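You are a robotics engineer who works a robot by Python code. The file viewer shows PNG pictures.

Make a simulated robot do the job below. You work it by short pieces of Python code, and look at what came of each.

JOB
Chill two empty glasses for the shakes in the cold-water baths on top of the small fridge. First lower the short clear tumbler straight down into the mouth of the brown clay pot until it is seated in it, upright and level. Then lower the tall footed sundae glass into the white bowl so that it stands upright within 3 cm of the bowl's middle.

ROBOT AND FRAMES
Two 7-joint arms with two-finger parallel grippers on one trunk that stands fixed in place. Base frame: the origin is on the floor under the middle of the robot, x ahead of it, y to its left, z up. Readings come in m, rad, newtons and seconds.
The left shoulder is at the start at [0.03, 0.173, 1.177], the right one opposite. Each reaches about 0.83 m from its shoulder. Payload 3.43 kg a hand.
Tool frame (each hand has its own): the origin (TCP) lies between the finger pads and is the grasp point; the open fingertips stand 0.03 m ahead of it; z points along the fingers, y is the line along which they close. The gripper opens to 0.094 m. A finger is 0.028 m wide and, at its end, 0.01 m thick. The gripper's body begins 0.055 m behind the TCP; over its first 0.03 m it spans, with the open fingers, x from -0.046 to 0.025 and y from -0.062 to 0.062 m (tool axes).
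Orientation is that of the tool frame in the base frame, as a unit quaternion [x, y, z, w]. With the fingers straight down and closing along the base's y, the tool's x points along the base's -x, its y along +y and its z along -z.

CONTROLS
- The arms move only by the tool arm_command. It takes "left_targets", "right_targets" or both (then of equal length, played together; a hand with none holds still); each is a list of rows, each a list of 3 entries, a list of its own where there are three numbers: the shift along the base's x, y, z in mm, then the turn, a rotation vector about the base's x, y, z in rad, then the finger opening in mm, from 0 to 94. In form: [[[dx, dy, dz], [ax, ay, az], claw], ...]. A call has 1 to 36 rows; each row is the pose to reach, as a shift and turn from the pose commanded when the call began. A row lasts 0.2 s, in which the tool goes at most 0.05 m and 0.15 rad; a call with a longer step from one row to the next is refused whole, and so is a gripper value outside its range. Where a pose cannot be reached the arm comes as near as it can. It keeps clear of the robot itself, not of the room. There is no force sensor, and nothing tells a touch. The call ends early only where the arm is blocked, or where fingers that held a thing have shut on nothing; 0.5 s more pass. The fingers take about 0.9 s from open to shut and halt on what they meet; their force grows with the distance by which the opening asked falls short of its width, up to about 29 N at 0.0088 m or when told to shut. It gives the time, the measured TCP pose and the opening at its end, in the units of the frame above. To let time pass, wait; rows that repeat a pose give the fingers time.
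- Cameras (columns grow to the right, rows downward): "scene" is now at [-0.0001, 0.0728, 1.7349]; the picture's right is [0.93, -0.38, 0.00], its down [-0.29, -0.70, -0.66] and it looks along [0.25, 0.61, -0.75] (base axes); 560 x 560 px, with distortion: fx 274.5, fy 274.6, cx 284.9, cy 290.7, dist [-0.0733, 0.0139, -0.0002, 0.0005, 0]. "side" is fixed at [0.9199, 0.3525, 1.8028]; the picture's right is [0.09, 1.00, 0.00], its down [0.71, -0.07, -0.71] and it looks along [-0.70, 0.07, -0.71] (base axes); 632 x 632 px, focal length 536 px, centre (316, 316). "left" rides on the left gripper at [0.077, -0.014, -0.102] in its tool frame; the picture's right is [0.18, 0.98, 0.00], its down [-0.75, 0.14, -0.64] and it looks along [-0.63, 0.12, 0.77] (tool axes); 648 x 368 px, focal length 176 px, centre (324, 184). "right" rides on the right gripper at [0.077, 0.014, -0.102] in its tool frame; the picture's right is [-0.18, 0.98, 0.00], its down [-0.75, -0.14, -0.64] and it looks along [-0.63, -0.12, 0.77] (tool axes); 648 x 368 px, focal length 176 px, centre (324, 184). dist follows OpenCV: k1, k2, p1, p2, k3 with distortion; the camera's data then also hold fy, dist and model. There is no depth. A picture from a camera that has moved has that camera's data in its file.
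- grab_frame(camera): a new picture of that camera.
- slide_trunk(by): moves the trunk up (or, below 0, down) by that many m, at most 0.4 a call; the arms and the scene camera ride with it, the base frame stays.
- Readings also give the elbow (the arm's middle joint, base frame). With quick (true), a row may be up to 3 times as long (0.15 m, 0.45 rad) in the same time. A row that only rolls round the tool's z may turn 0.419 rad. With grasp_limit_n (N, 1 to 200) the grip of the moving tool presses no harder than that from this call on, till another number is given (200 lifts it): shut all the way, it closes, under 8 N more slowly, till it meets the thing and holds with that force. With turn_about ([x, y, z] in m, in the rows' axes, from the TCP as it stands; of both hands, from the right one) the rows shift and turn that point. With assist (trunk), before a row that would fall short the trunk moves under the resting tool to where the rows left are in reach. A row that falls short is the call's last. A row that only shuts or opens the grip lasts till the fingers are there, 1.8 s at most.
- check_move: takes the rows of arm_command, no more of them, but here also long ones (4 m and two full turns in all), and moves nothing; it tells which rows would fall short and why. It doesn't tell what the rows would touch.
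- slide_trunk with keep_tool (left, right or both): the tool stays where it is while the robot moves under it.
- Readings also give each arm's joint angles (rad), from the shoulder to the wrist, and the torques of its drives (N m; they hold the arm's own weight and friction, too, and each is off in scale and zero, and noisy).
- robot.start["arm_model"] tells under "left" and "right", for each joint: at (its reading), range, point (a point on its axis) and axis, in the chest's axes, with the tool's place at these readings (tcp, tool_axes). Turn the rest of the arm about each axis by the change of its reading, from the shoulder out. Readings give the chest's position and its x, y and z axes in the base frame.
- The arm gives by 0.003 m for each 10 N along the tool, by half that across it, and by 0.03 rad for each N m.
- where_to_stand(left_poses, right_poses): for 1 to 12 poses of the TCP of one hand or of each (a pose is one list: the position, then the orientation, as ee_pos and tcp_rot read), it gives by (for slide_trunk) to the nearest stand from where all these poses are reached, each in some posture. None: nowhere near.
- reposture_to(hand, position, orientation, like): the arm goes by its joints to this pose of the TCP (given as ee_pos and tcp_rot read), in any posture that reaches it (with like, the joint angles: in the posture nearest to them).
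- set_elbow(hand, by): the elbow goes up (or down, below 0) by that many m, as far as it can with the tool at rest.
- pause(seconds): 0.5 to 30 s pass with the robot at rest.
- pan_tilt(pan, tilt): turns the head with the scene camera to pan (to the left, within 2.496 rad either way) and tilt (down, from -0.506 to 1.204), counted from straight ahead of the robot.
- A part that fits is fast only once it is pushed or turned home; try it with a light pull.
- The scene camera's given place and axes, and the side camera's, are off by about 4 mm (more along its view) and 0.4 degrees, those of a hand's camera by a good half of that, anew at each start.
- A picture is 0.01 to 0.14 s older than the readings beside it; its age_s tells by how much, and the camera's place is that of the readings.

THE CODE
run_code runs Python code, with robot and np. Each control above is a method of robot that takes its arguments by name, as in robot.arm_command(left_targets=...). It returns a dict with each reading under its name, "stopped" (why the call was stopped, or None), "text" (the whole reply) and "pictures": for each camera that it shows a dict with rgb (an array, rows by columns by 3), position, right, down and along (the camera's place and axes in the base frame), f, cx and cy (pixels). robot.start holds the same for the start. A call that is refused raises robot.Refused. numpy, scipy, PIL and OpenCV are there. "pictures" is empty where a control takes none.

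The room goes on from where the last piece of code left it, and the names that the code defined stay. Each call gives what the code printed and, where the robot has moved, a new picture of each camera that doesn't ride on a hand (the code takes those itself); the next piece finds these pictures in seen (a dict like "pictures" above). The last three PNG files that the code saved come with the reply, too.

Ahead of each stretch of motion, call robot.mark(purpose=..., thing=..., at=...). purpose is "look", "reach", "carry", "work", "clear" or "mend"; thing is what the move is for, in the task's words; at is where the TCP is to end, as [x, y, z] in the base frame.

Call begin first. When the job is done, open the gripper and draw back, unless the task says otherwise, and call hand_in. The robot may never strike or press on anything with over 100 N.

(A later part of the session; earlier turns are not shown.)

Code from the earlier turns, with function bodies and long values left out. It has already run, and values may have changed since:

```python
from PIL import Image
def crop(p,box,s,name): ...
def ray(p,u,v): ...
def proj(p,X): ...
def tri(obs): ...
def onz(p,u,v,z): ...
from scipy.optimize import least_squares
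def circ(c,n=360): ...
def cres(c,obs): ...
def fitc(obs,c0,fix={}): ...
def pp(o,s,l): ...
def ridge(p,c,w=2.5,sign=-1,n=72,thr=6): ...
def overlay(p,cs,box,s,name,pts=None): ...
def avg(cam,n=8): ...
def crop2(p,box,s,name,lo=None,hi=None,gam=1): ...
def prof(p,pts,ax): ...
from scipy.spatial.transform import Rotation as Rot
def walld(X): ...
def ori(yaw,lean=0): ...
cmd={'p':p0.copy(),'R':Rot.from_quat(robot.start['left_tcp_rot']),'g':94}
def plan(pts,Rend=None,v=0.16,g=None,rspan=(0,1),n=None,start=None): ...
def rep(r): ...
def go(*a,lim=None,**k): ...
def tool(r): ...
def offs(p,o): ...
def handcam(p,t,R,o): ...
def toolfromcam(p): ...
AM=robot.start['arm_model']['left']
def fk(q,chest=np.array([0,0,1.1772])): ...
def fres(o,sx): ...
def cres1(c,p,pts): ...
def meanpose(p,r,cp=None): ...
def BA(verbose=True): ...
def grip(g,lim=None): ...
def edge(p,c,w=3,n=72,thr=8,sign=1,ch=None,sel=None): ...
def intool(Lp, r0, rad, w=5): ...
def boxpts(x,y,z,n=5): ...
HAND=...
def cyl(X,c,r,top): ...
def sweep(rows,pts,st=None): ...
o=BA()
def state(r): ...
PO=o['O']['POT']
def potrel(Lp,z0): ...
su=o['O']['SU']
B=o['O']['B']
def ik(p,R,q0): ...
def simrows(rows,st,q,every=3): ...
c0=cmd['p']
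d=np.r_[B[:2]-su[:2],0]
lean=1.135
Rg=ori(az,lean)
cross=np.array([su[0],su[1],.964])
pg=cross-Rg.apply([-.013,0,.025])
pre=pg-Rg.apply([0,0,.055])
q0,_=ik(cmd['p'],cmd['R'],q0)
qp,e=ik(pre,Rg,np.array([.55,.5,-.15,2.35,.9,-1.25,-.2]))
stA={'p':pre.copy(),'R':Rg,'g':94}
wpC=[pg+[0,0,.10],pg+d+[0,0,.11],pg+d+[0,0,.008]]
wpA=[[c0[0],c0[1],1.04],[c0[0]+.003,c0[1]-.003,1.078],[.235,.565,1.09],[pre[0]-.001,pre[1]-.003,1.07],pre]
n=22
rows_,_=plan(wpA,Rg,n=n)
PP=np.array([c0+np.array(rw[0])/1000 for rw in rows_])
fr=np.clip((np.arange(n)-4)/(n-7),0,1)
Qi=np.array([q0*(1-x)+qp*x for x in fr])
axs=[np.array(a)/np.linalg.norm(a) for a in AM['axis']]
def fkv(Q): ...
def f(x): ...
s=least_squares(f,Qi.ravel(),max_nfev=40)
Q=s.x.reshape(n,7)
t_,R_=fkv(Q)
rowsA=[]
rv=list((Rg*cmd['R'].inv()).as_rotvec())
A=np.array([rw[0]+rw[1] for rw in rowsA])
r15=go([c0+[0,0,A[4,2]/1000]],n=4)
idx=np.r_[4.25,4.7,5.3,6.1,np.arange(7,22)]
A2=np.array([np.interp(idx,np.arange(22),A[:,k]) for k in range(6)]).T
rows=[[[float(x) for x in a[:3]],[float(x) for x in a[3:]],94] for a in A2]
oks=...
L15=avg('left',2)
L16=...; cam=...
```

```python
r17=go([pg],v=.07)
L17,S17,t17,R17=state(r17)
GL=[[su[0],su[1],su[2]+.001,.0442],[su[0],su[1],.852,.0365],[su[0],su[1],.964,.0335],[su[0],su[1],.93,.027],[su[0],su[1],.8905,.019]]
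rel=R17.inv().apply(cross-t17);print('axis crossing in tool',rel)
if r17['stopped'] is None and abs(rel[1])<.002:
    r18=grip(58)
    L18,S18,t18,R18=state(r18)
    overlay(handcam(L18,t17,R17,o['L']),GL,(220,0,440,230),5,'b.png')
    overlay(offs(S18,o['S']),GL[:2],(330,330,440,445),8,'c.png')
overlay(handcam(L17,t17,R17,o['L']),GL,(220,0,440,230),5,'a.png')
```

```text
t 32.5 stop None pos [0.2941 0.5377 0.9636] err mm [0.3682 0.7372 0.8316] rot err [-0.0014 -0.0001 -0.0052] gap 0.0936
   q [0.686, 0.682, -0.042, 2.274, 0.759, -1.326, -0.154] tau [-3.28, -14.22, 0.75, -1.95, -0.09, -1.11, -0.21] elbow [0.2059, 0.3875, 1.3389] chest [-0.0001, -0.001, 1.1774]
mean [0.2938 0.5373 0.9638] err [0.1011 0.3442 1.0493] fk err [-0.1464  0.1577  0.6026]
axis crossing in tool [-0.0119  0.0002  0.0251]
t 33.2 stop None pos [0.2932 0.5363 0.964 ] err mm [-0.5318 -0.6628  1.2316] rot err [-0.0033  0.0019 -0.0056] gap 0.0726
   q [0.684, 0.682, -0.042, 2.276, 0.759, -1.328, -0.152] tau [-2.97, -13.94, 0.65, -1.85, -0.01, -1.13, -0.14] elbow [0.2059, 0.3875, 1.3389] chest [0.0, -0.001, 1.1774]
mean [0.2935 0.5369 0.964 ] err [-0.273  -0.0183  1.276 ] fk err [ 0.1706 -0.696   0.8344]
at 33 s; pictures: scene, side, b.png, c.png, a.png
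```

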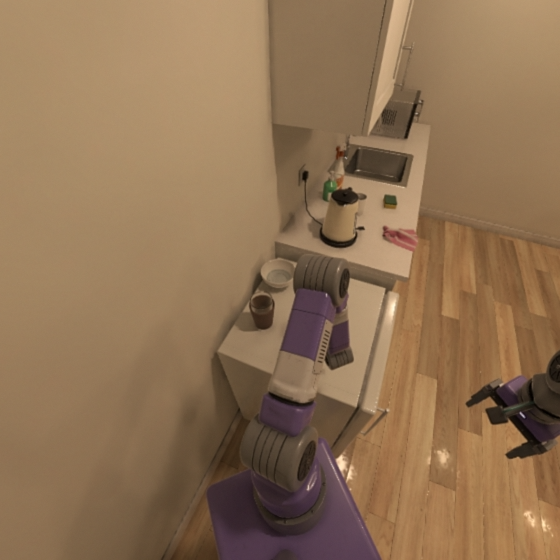

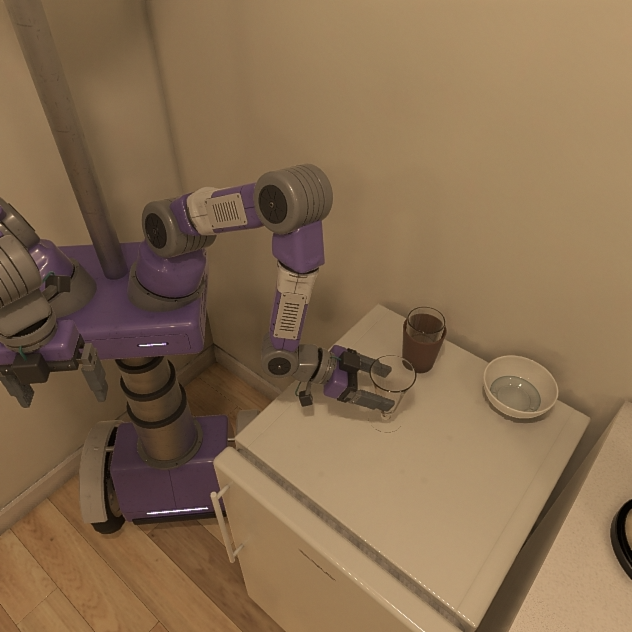

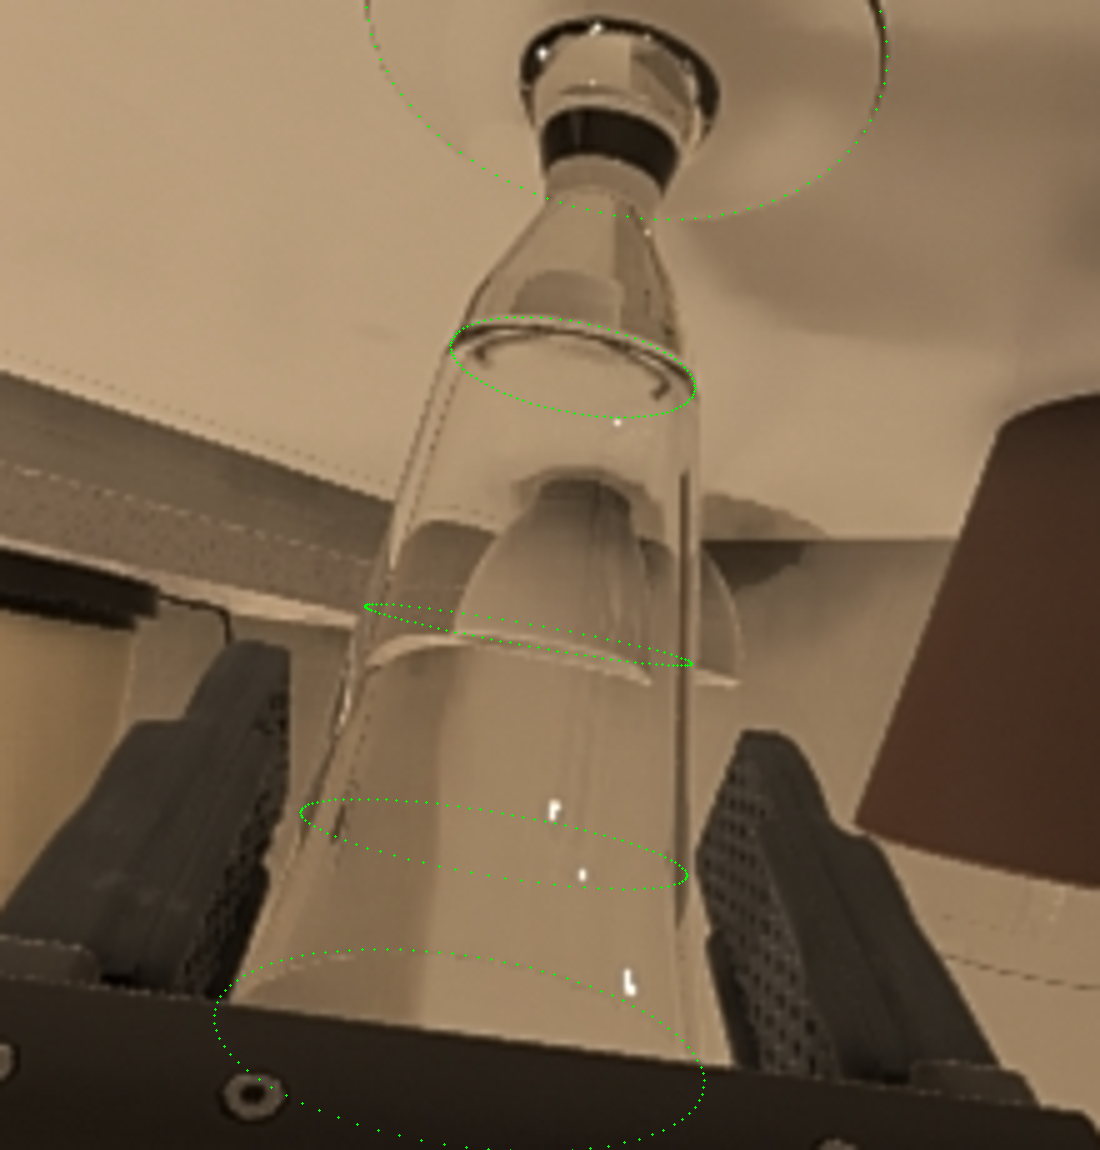

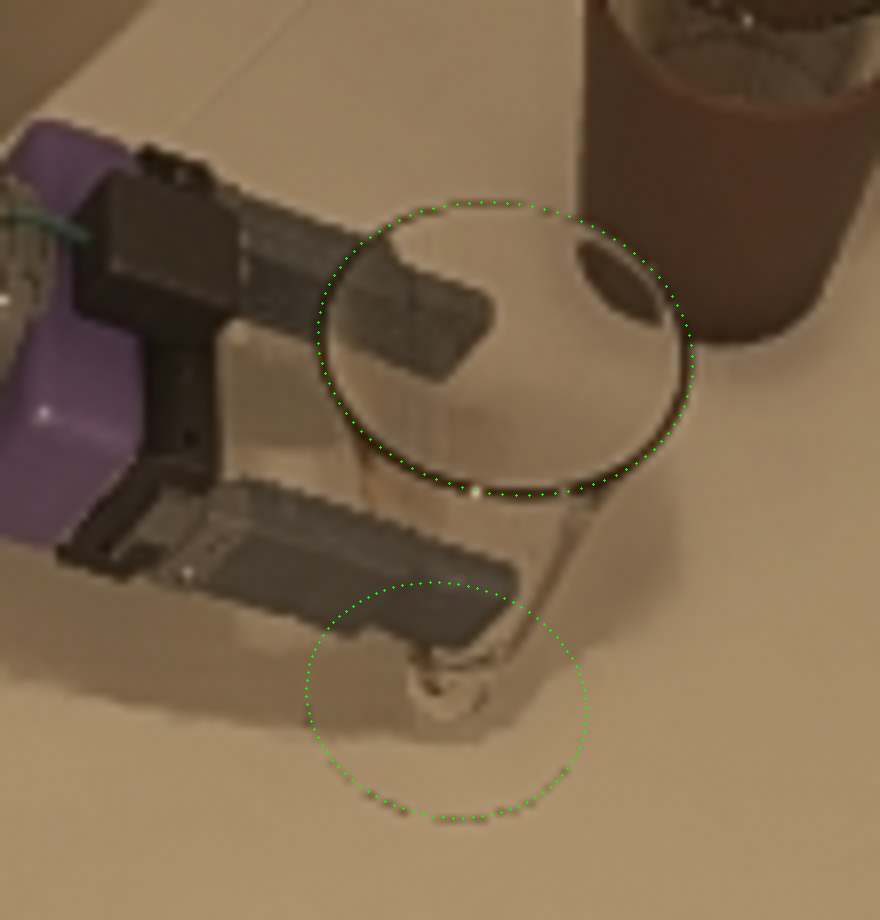

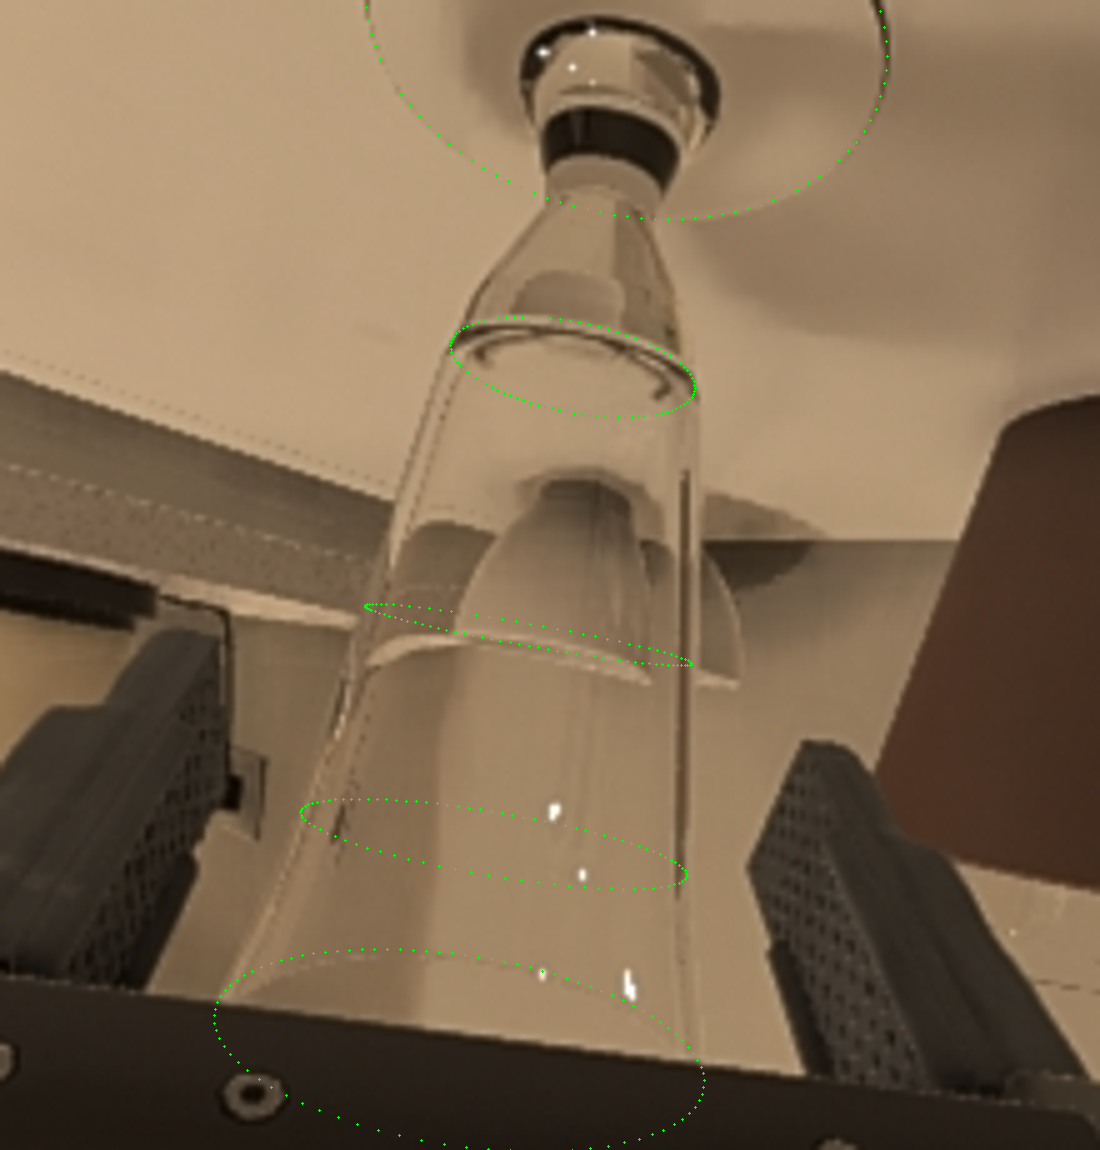

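```python
robot.mark(purpose='carry',thing='tall footed sundae glass',at=[float(x) for x in pg+d+[0,0,.007]])
r19=go([cmd['p']+[0,0,.015]],n=4)
L19,S19,t19,R19=state(r19)
overlay(handcam(L19,t17,R17,o['L']),GL,(220,0,440,230),5,'a.png')
overlay(offs(S19,o['S']),[np.array(g)+np.r_[t19-t17,0] for g in GL[:2]],(330,330,440,445),8,'b.png')
```

```text
t 34.4 stop None pos [0.2948 0.538  0.9768] err mm [ 1.0682  1.0372 -0.9684] rot err [-0.0014 -0.0001 -0.0052] gap 0.0727
   q [0.675, 0.635, -0.04, 2.293, 0.777, -1.311, -0.175] tau [-3.53, -15.53, 0.74, -3.0, -0.19, -1.72, -0.19] elbow [0.1997, 0.3837, 1.3533] chest [0.0, -0.0008, 1.1774]
mean [0.2939 0.5376 0.9774] err [ 0.1968  0.6609 -0.4005] fk err [-0.0333  0.1076  0.0357]
at 34 s; pictures: scene, side, a.png, b.png
```

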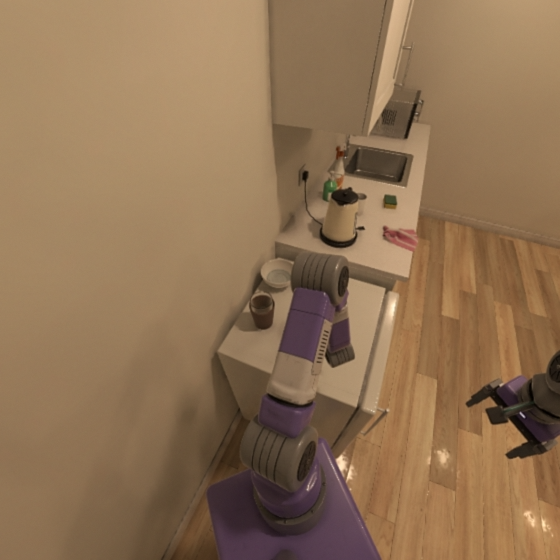

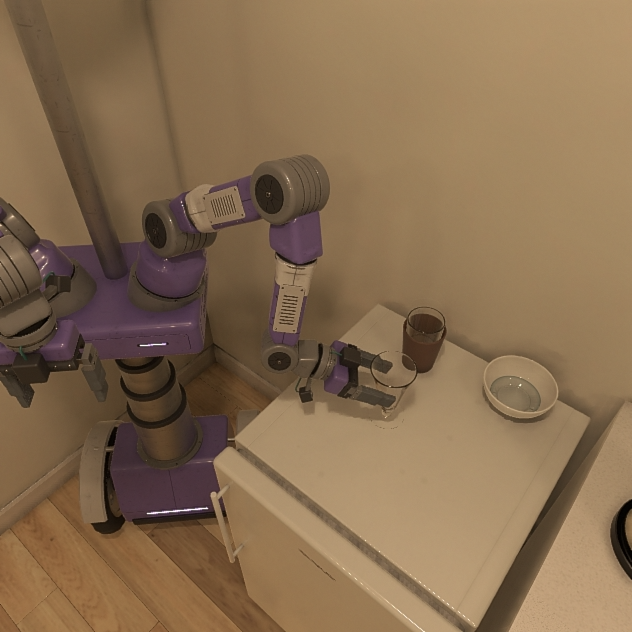

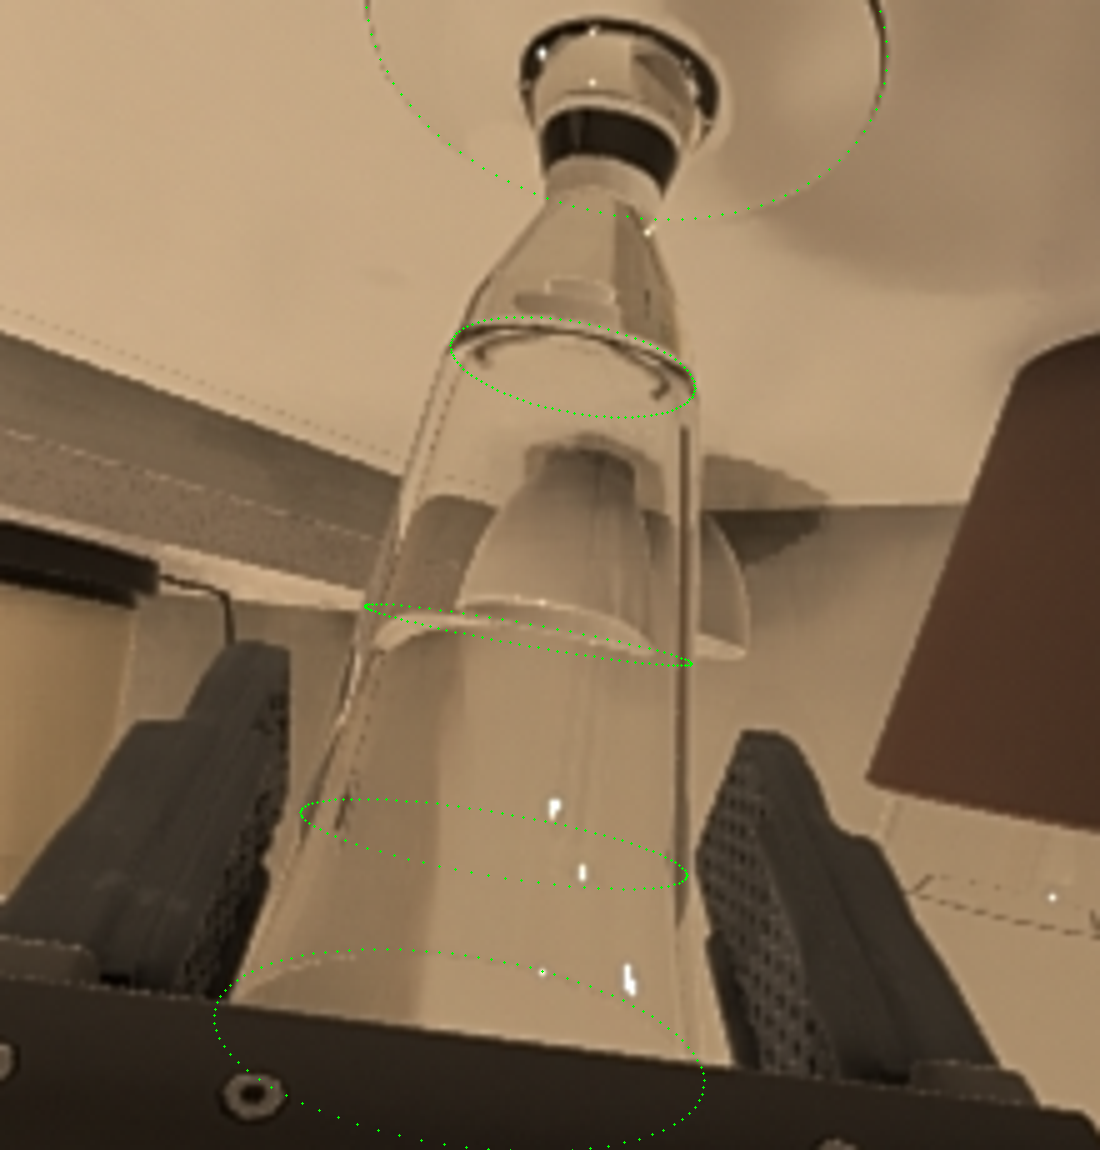

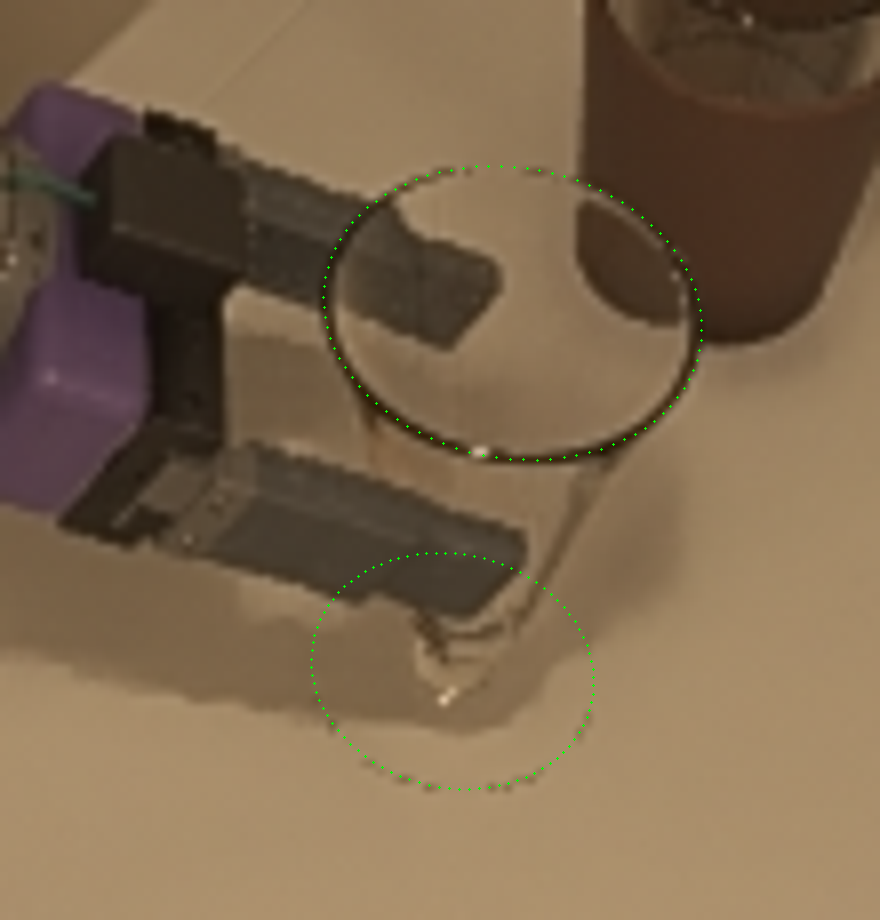

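```python
Rb=ori(1.6,lean)
footT=Rg.inv().apply(np.array([su[0],su[1],.8505])-t17)
GLS=np.vstack([Rg.inv().apply(circ(g,24)-t17) for g in [[su[0],su[1],.8505,.037],[su[0],su[1],1.0,.045]]])
def tcp_for(foot): return np.array(foot)-Rb.apply(footT)
pb=tcp_for([B[0],B[1],.886])
c=cmd['p'];zt=pb[2]+.068
wp=[[c[0],c[1]+.012,zt-.02],[c[0]-.004,c[1]+.12,zt],[pb[0],pb[1]-.03,zt],[pb[0],pb[1],zt-.015],pb]
rows,new=plan(wp,Rb,v=.12,rspan=(.05,.6))
X=sweep(rows,HAND);G=sweep(rows,GLS);rimB=circ([B[0],B[1],.9175,.074],120)
from scipy.spatial import cKDTree
cl=dict(pot=cyl(X,PO,.047,.961),tumb=cyl(X,PO,.0401,.988),wall=min(walld(X).min(),walld(G).min()),bowl_hand=cKDTree(rimB).query(X)[0].min(),bowl_glass=cKDTree(rimB).query(G)[0].min())
ck=robot.check_move(left_targets=rows+[[list(np.array(rows[-1][0])+[0,0,-32]),rows[-1][1],58]]);print(len(rows),cl,ck['text'])
q=simrows(rows,cmd,np.array(r19['left_joint angles']),5)
if min(cl.values())>.018 and ck['text']=='every row is in reach':
    r20=go(wp,Rb,v=.12,rspan=(.05,.6))
    L20,S20,t20,R20=state(r20)
    ft=t20+R20.apply(R17.inv().apply(np.array([su[0],su[1],.852])-t17));rm=t20+R20.apply(R17.inv().apply(su[:3]-t17));print('foot',ft,'rim',rm,'bowl',B)
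    overlay(handcam(L20,t20,R20,o['L']),[B,np.r_[ft,.0365],[B[0],B[1],.8741,.0525]],(190,0,490,230),4,'a.png')
    overlay(offs(S20,o['S']),[np.r_[ft,.0365],np.r_[rm,.0436],B],(470,320,590,430),9,'b.png')
```

```text
22 {'pot': np.float64(0.054828818040123586), 'tumb': np.float64(0.046686702505556434), 'wall': np.float64(0.054027107532312754), 'bowl_hand': np.float64(0.05766275938304169), 'bowl_glass': np.float64(0.03343339889568152)} every row is in reach
0 [ 0.67  0.63 -0.04  2.29  0.78 -1.31 -0.18] e 0.0 elbow [0.2  0.38 1.36] wall 0.37 0.44 wrist [0.27 0.35 1.07]
5 [ 0.67  0.42 -0.04  2.27  0.88 -1.17 -0.36] e 0.0 elbow [0.16 0.37 1.4 ] wall 0.35 0.42 wrist [0.28 0.38 1.13]
10 [ 0.78  0.44 -0.12  1.93  0.93 -0.91 -0.55] e 0.0 elbow [0.15 0.38 1.39] wall 0.33 0.35 wrist [0.29 0.49 1.15]
15 [ 0.89  0.62 -0.18  1.49  1.03 -0.64 -0.75] e 0.0 elbow [0.16 0.42 1.34] wall 0.31 0.27 wrist [0.29 0.61 1.15]
20 [ 0.94  0.81 -0.19  1.33  0.98 -0.62 -0.66] e 0.0 elbow [0.18 0.44 1.29] wall 0.31 0.26 wrist [0.29 0.63 1.09]
21 [ 0.94  0.81 -0.19  1.33  0.97 -0.62 -0.66] e 0.0 elbow [0.18 0.44 1.29] wall 0.31 0.26 wrist [0.29 0.63 1.09]
t 39.8 stop None pos [0.2843 0.8142 0.9995] err mm [ 0.3799 -0.9924  0.1823] rot err [ 0.0014 -0.0021  0.003 ] gap 0.0728
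   q [0.97, 0.806, -0.145, 1.332, 0.956, -0.642, -0.668] tau [-3.58, -22.57, -0.44, -8.81, -0.35, -1.5, -0.2] elbow [0.1714, 0.4421, 1.2922] chest [0.0, -0.0007, 1.1771]
mean [0.2844 0.8147 0.9998] err [ 0.4464 -0.5101  0.4494] fk err [-0.1163 -0.6834  0.2786]
foot [0.2837 0.843  0.8881] rim [0.2832 0.8423 1.0348] bowl [0.283  0.843  0.9163 0.0753]
at 40 s; pictures: scene, side, a.png, b.png
```

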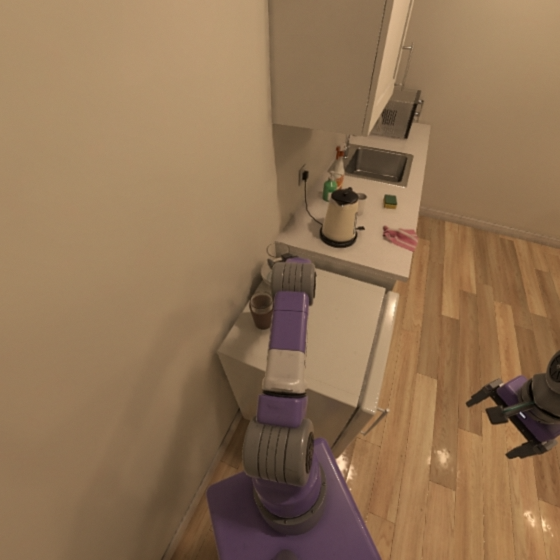

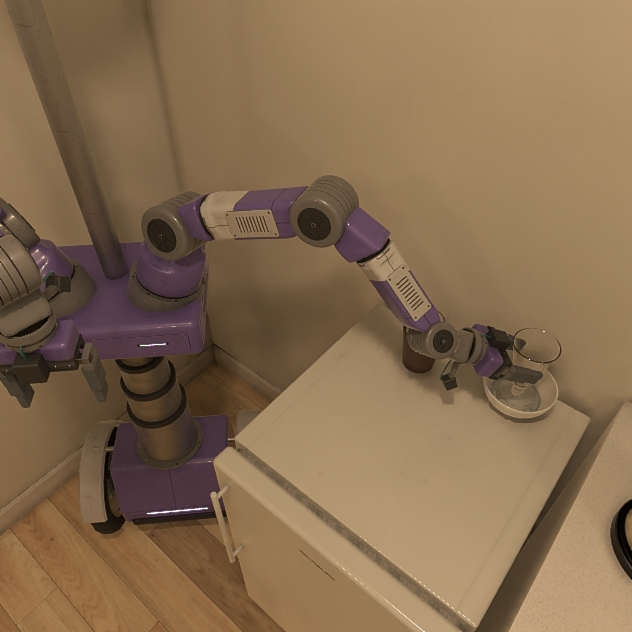

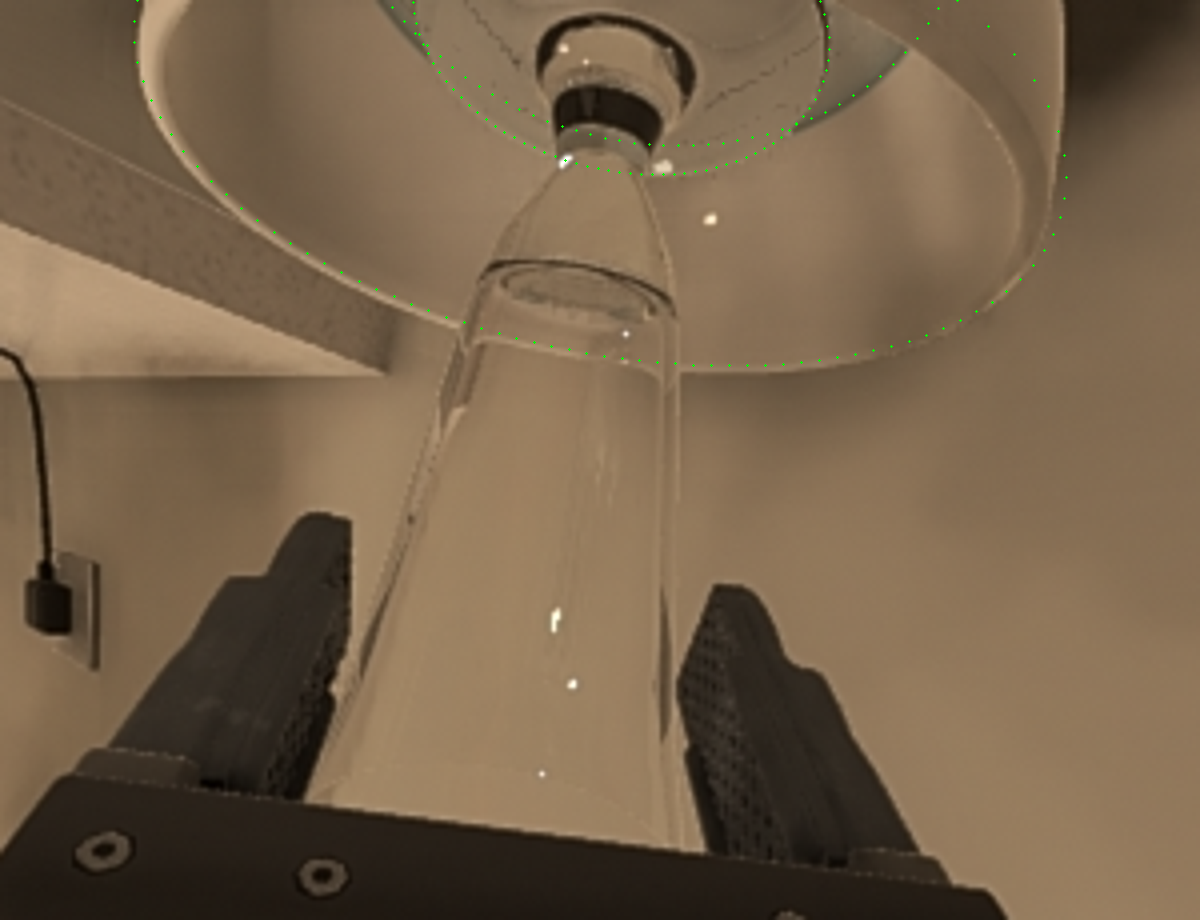

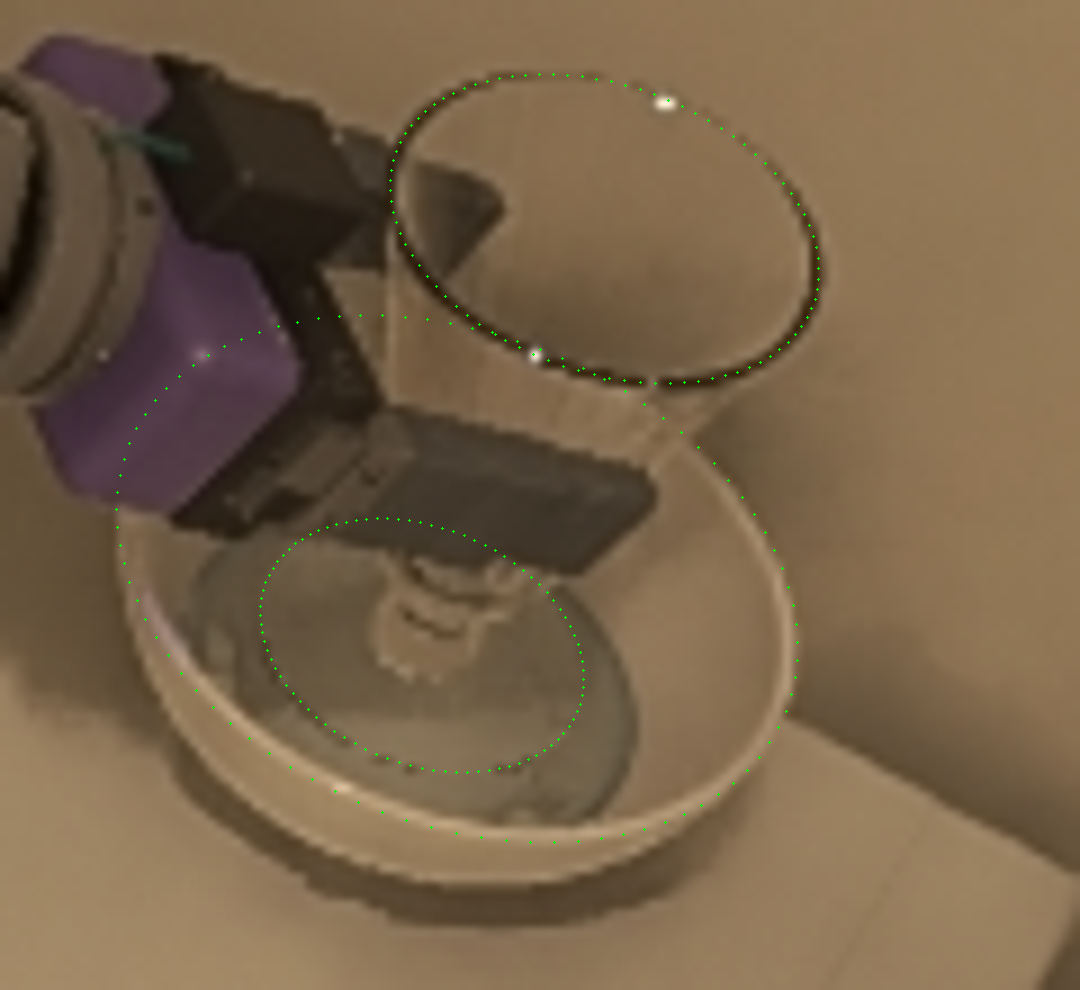

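```python
r21=go([cmd['p']+[-.0003,0,-.0275]],n=6)
L21,S21,t21,R21=state(r21)
def glass(t,R): return t+R.apply(R17.inv().apply(np.array([su[0],su[1],.8505])-t17)),t+R.apply(R17.inv().apply(su[:3]-t17))
ft,rm=glass(t21,R21);print(ft,rm)
for Sp,z in [(S20,1.035),(S21,rm[2])]:
    cs=offs(Sp,o['S']);c_=np.array([.2832,.8425,z,.0436]);print(fitc([(cs,ridge(cs,c_))],c_,{0:.2832,3:.0436}))
overlay(handcam(L21,t17,R17,o['L']),GL,(220,0,440,230),4,'a.png')
```

```text
t 41.1 stop None pos [0.2845 0.8145 0.9753] err mm [ 0.8799 -0.6924  3.4823] rot err [ 0.0128 -0.004  -0.0017] gap 0.0728
   q [0.981, 0.867, -0.145, 1.304, 0.908, -0.663, -0.609] tau [-1.78, -17.79, -0.79, -5.12, 0.01, -0.9, -0.11] elbow [0.1745, 0.4475, 1.2705] chest [0.0, -0.0014, 1.1772]
mean [0.284  0.8145 0.9759] err [ 0.3953 -0.6508  4.0363] fk err [-0.2921 -0.3003  3.2866]
[0.2835 0.844  0.863 ] [0.2829 0.8418 1.0111]
(array([0.2832, 0.8421, 1.0348, 0.0436]), np.float64(0.33145681653619613))
(array([0.2832, 0.8416, 1.0114, 0.0436]), np.float64(0.22678912668937404))
at 41 s; pictures: scene, side, a.png
```

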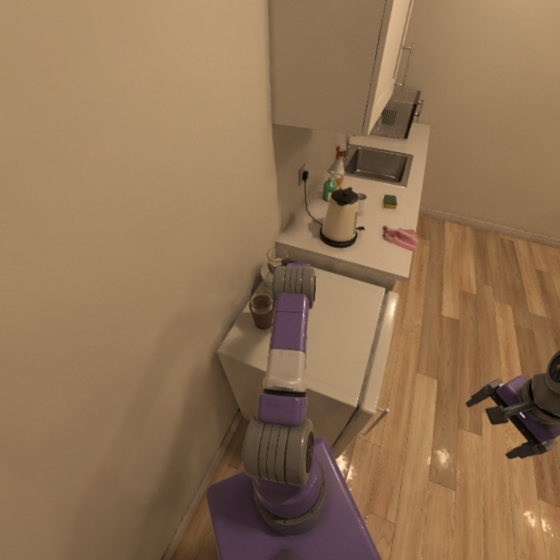

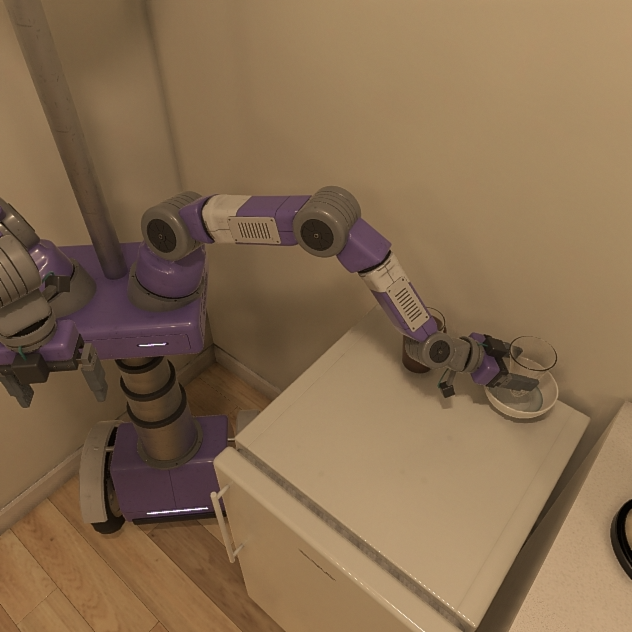

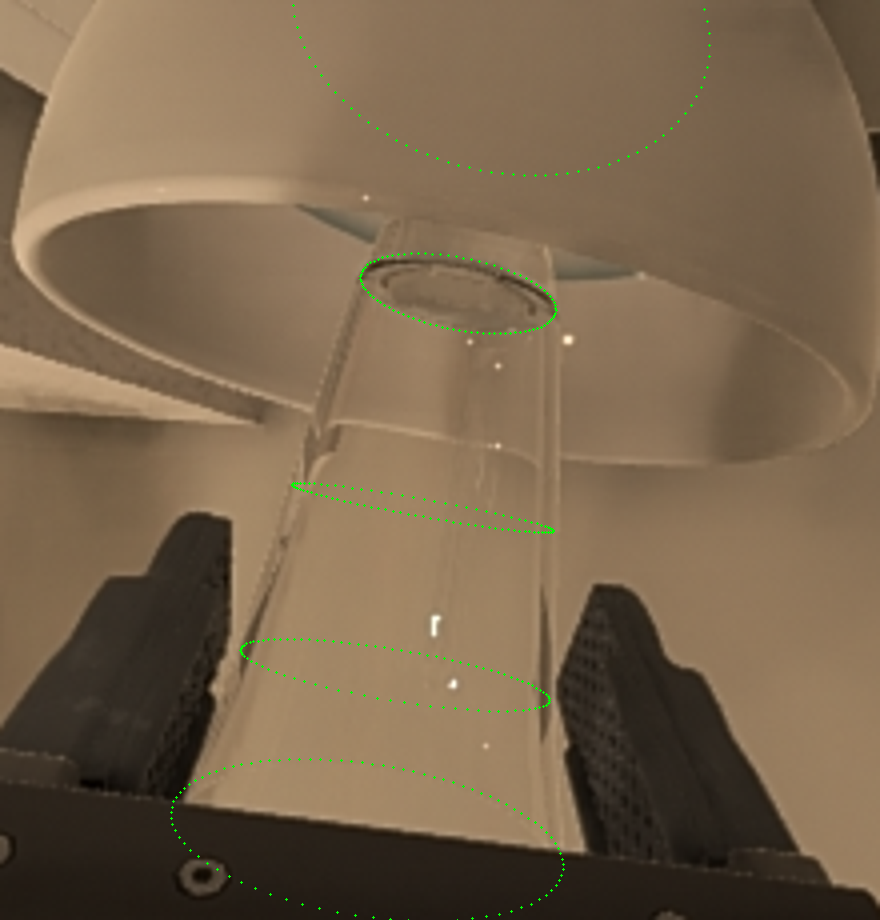

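```python
robot.mark(purpose='clear',thing='tall footed sundae glass',at=[.295,.66,1.09])
r22=grip(94)
L22,S22,t22,R22=state(r22)
cs=offs(S22,o['S']);c_=np.array([.2832,.8425,1.011,.0436]);cr=fitc([(cs,ridge(cs,c_,w=3.5))],c_,{2:1.0112,3:.0436});print(cr)
GB=[[B[0],B[1],g[2]+.0125,g[3]] for g in GL]
overlay(handcam(L22,t22,R22,o['L']),GB+[B],(200,0,460,230),4,'a.png')
```

```text
t 42.1 stop None pos [0.2826 0.8142 0.971 ] err mm [-1.0201 -0.9924 -0.8177] rot err [ 0.0065 -0.0001 -0.0025] gap 0.0938
   q [0.981, 0.869, -0.145, 1.304, 0.911, -0.658, -0.613] tau [-3.32, -20.56, -0.33, -6.89, -0.15, -1.0, -0.21] elbow [0.1763, 0.4438, 1.27] chest [-0.0001, -0.0009, 1.1771]
mean [0.2832 0.8145 0.9721] err [-0.3939 -0.7041  0.2967] fk err [ 0.0333 -1.1643  0.8959]
(array([0.2831, 0.8417, 1.0112, 0.0436]), np.float64(0.24239280278523467))
at 42 s; pictures: scene, side, a.png
```

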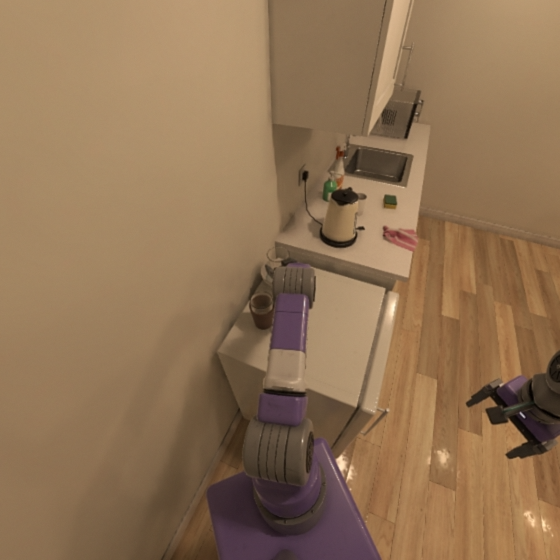

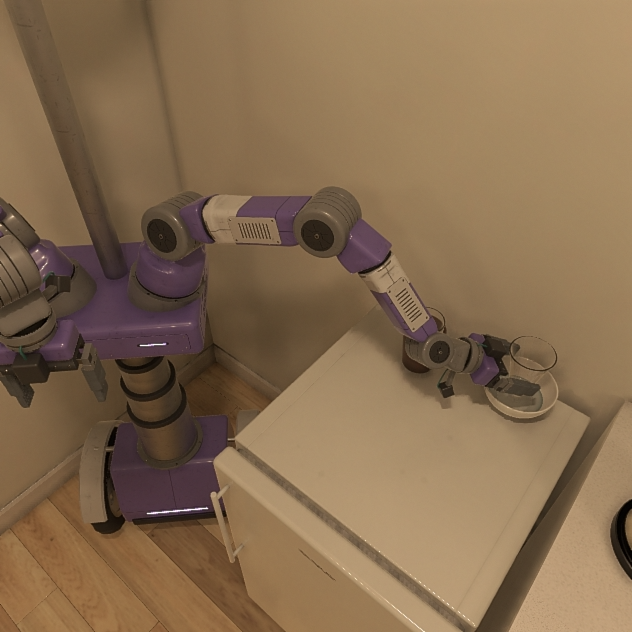

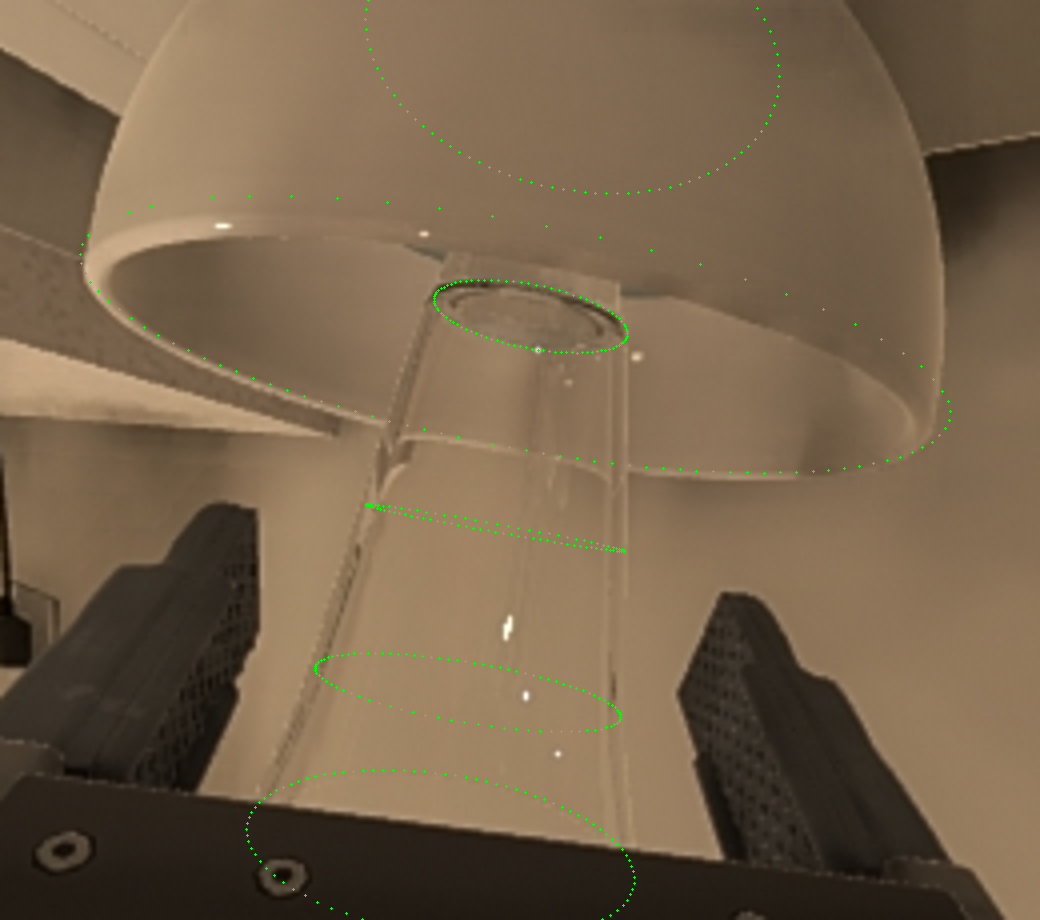

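```python
c=cmd['p'];wp=[c-Rb.apply([0,0,.06]),c-Rb.apply([0,0,.11]),[.295,.66,1.09]]
rows,new=plan(wp,v=.13);X=sweep(rows,HAND)
cl=[cyl(X,PO,.047,.961),cyl(X,PO,.0401,.988)];ck=robot.check_move(left_targets=rows);print(cl,ck['text'])
if min(cl)>.018 and ck['text']=='every row is in reach':
    r23=go(wp,v=.13)
    L23,S23,t23,R23=state(r23);cs=offs(S23,o['S'])
    for nm,c_ in [('sundae rim',np.array([.283,.8425,1.0112,.0436])),('tumbler rim',np.array([.151,.668,.9862,.0387]))]:
        print(nm,fitc([(cs,ridge(cs,c_,w=3))],c_,{2:c_[2],3:c_[3]}))
    print('pot',PO,'bowl',B)
    overlay(cs,[B,PO],(385,290,585,430),7,'a.png')
    Image.fromarray(L23['rgb'][::-1,::-1]).resize((1296,736),Image.BICUBIC).save('b.png')
```

```text
[np.float64(0.03932042819027603), np.float64(0.03758516534672151)] every row is in reach
t 45.2 stop None pos [0.2945 0.6597 1.0875] err mm [-0.5 -0.3 -2.5] rot err [ 0.0065 -0.0001 -0.0025] gap 0.0938
   q [0.714, 0.387, -0.115, 1.967, 1.025, -0.948, -0.616] tau [-2.81, -14.44, 0.5, -6.24, -0.32, -1.02, -0.11] elbow [0.1414, 0.3675, 1.4084] chest [-0.0001, -0.001, 1.1771]
mean [0.2941 0.66   1.0891] err [-0.9373  0.0335 -0.8842] fk err [-0.9926 -0.3486 -0.3282]
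sundae rim (array([0.2831, 0.8418, 1.0112, 0.0436]), np.float64(0.22009334891903296))
tumbler rim (array([0.1521, 0.667 , 0.9862, 0.0387]), np.float64(1.4430138364858685))
pot [0.151  0.6682 0.9589 0.0465] bowl [0.283  0.843  0.9163 0.0753]
at 45 s; pictures: scene, side, a.png, b.png
```

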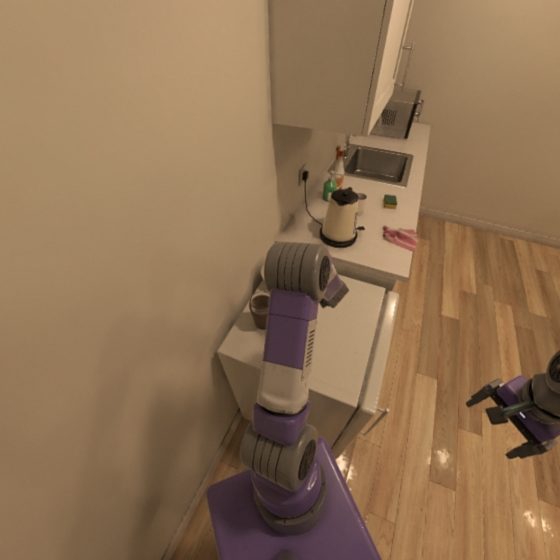

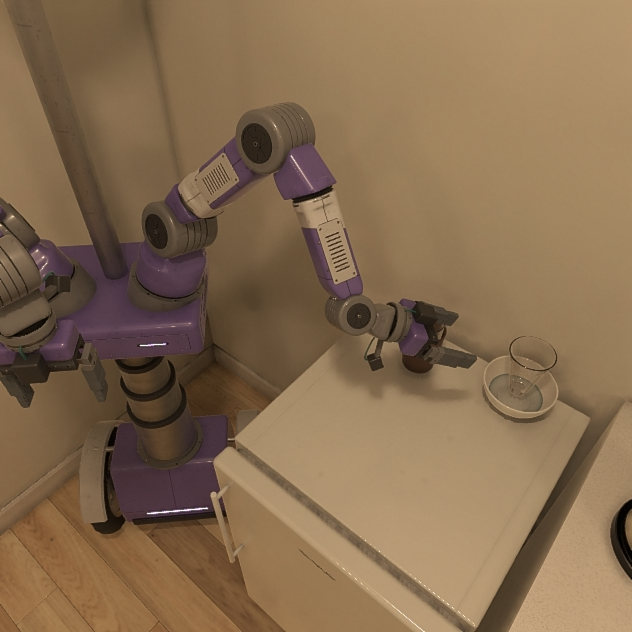

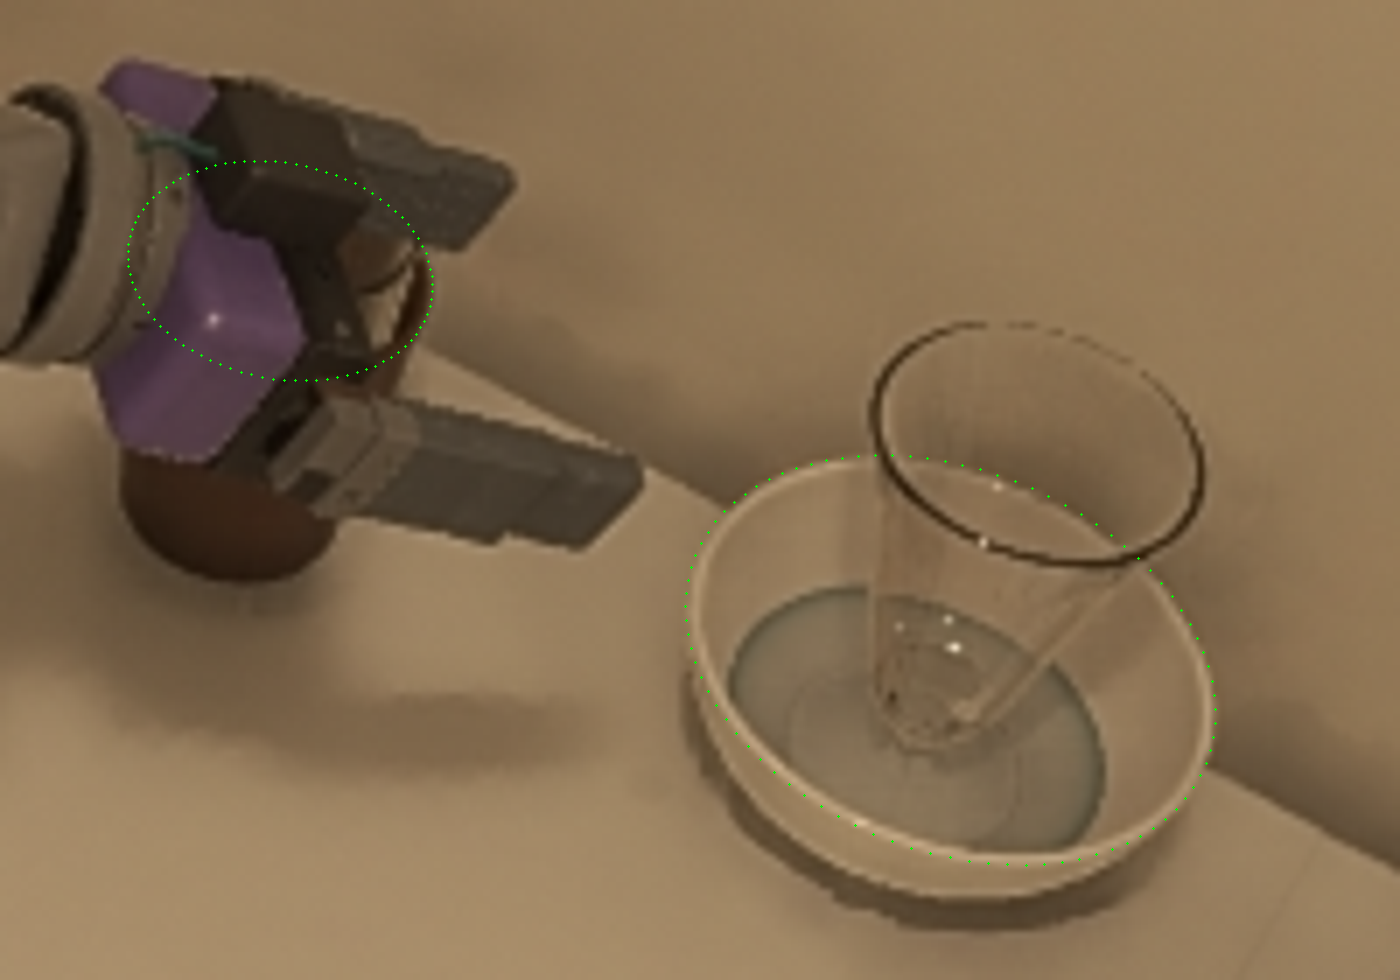

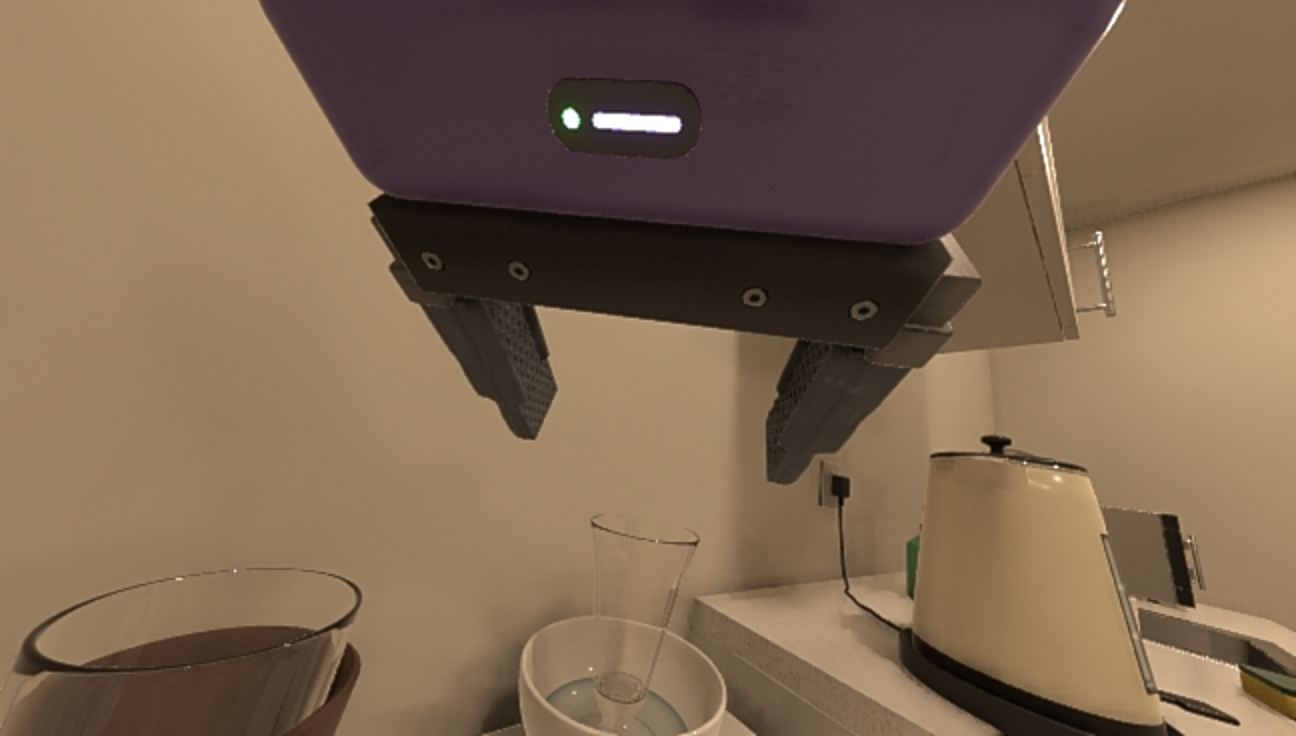

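```python
cam=handcam(L23,t23,R23,o['L'])
px=np.array([648,368])-np.array([(25,650),(60,610),(130,588),(235,570),(320,571),(360,597),(330,628),(230,655),(100,669)])/2
c,e=fitc([(cam,px)],[.151,.668,.9862,.0387],{3:.0387});print('level circle fit of tumbler rim',c,e,'off pot axis mm',(c[:2]-PO[:2])*1000)
overlay(cam,[[PO[0],PO[1],.9862,.0387],PO,[B[0],B[1],1.0112,.0436],B],(260,0,648,130),4,'a.png')
```

```text
level circle fit of tumbler rim [0.1525 0.6662 0.9876 0.0387] 0.7183153760152562 off pot axis mm [ 1.4642 -1.9815]
at 45 s; pictures: a.png
```

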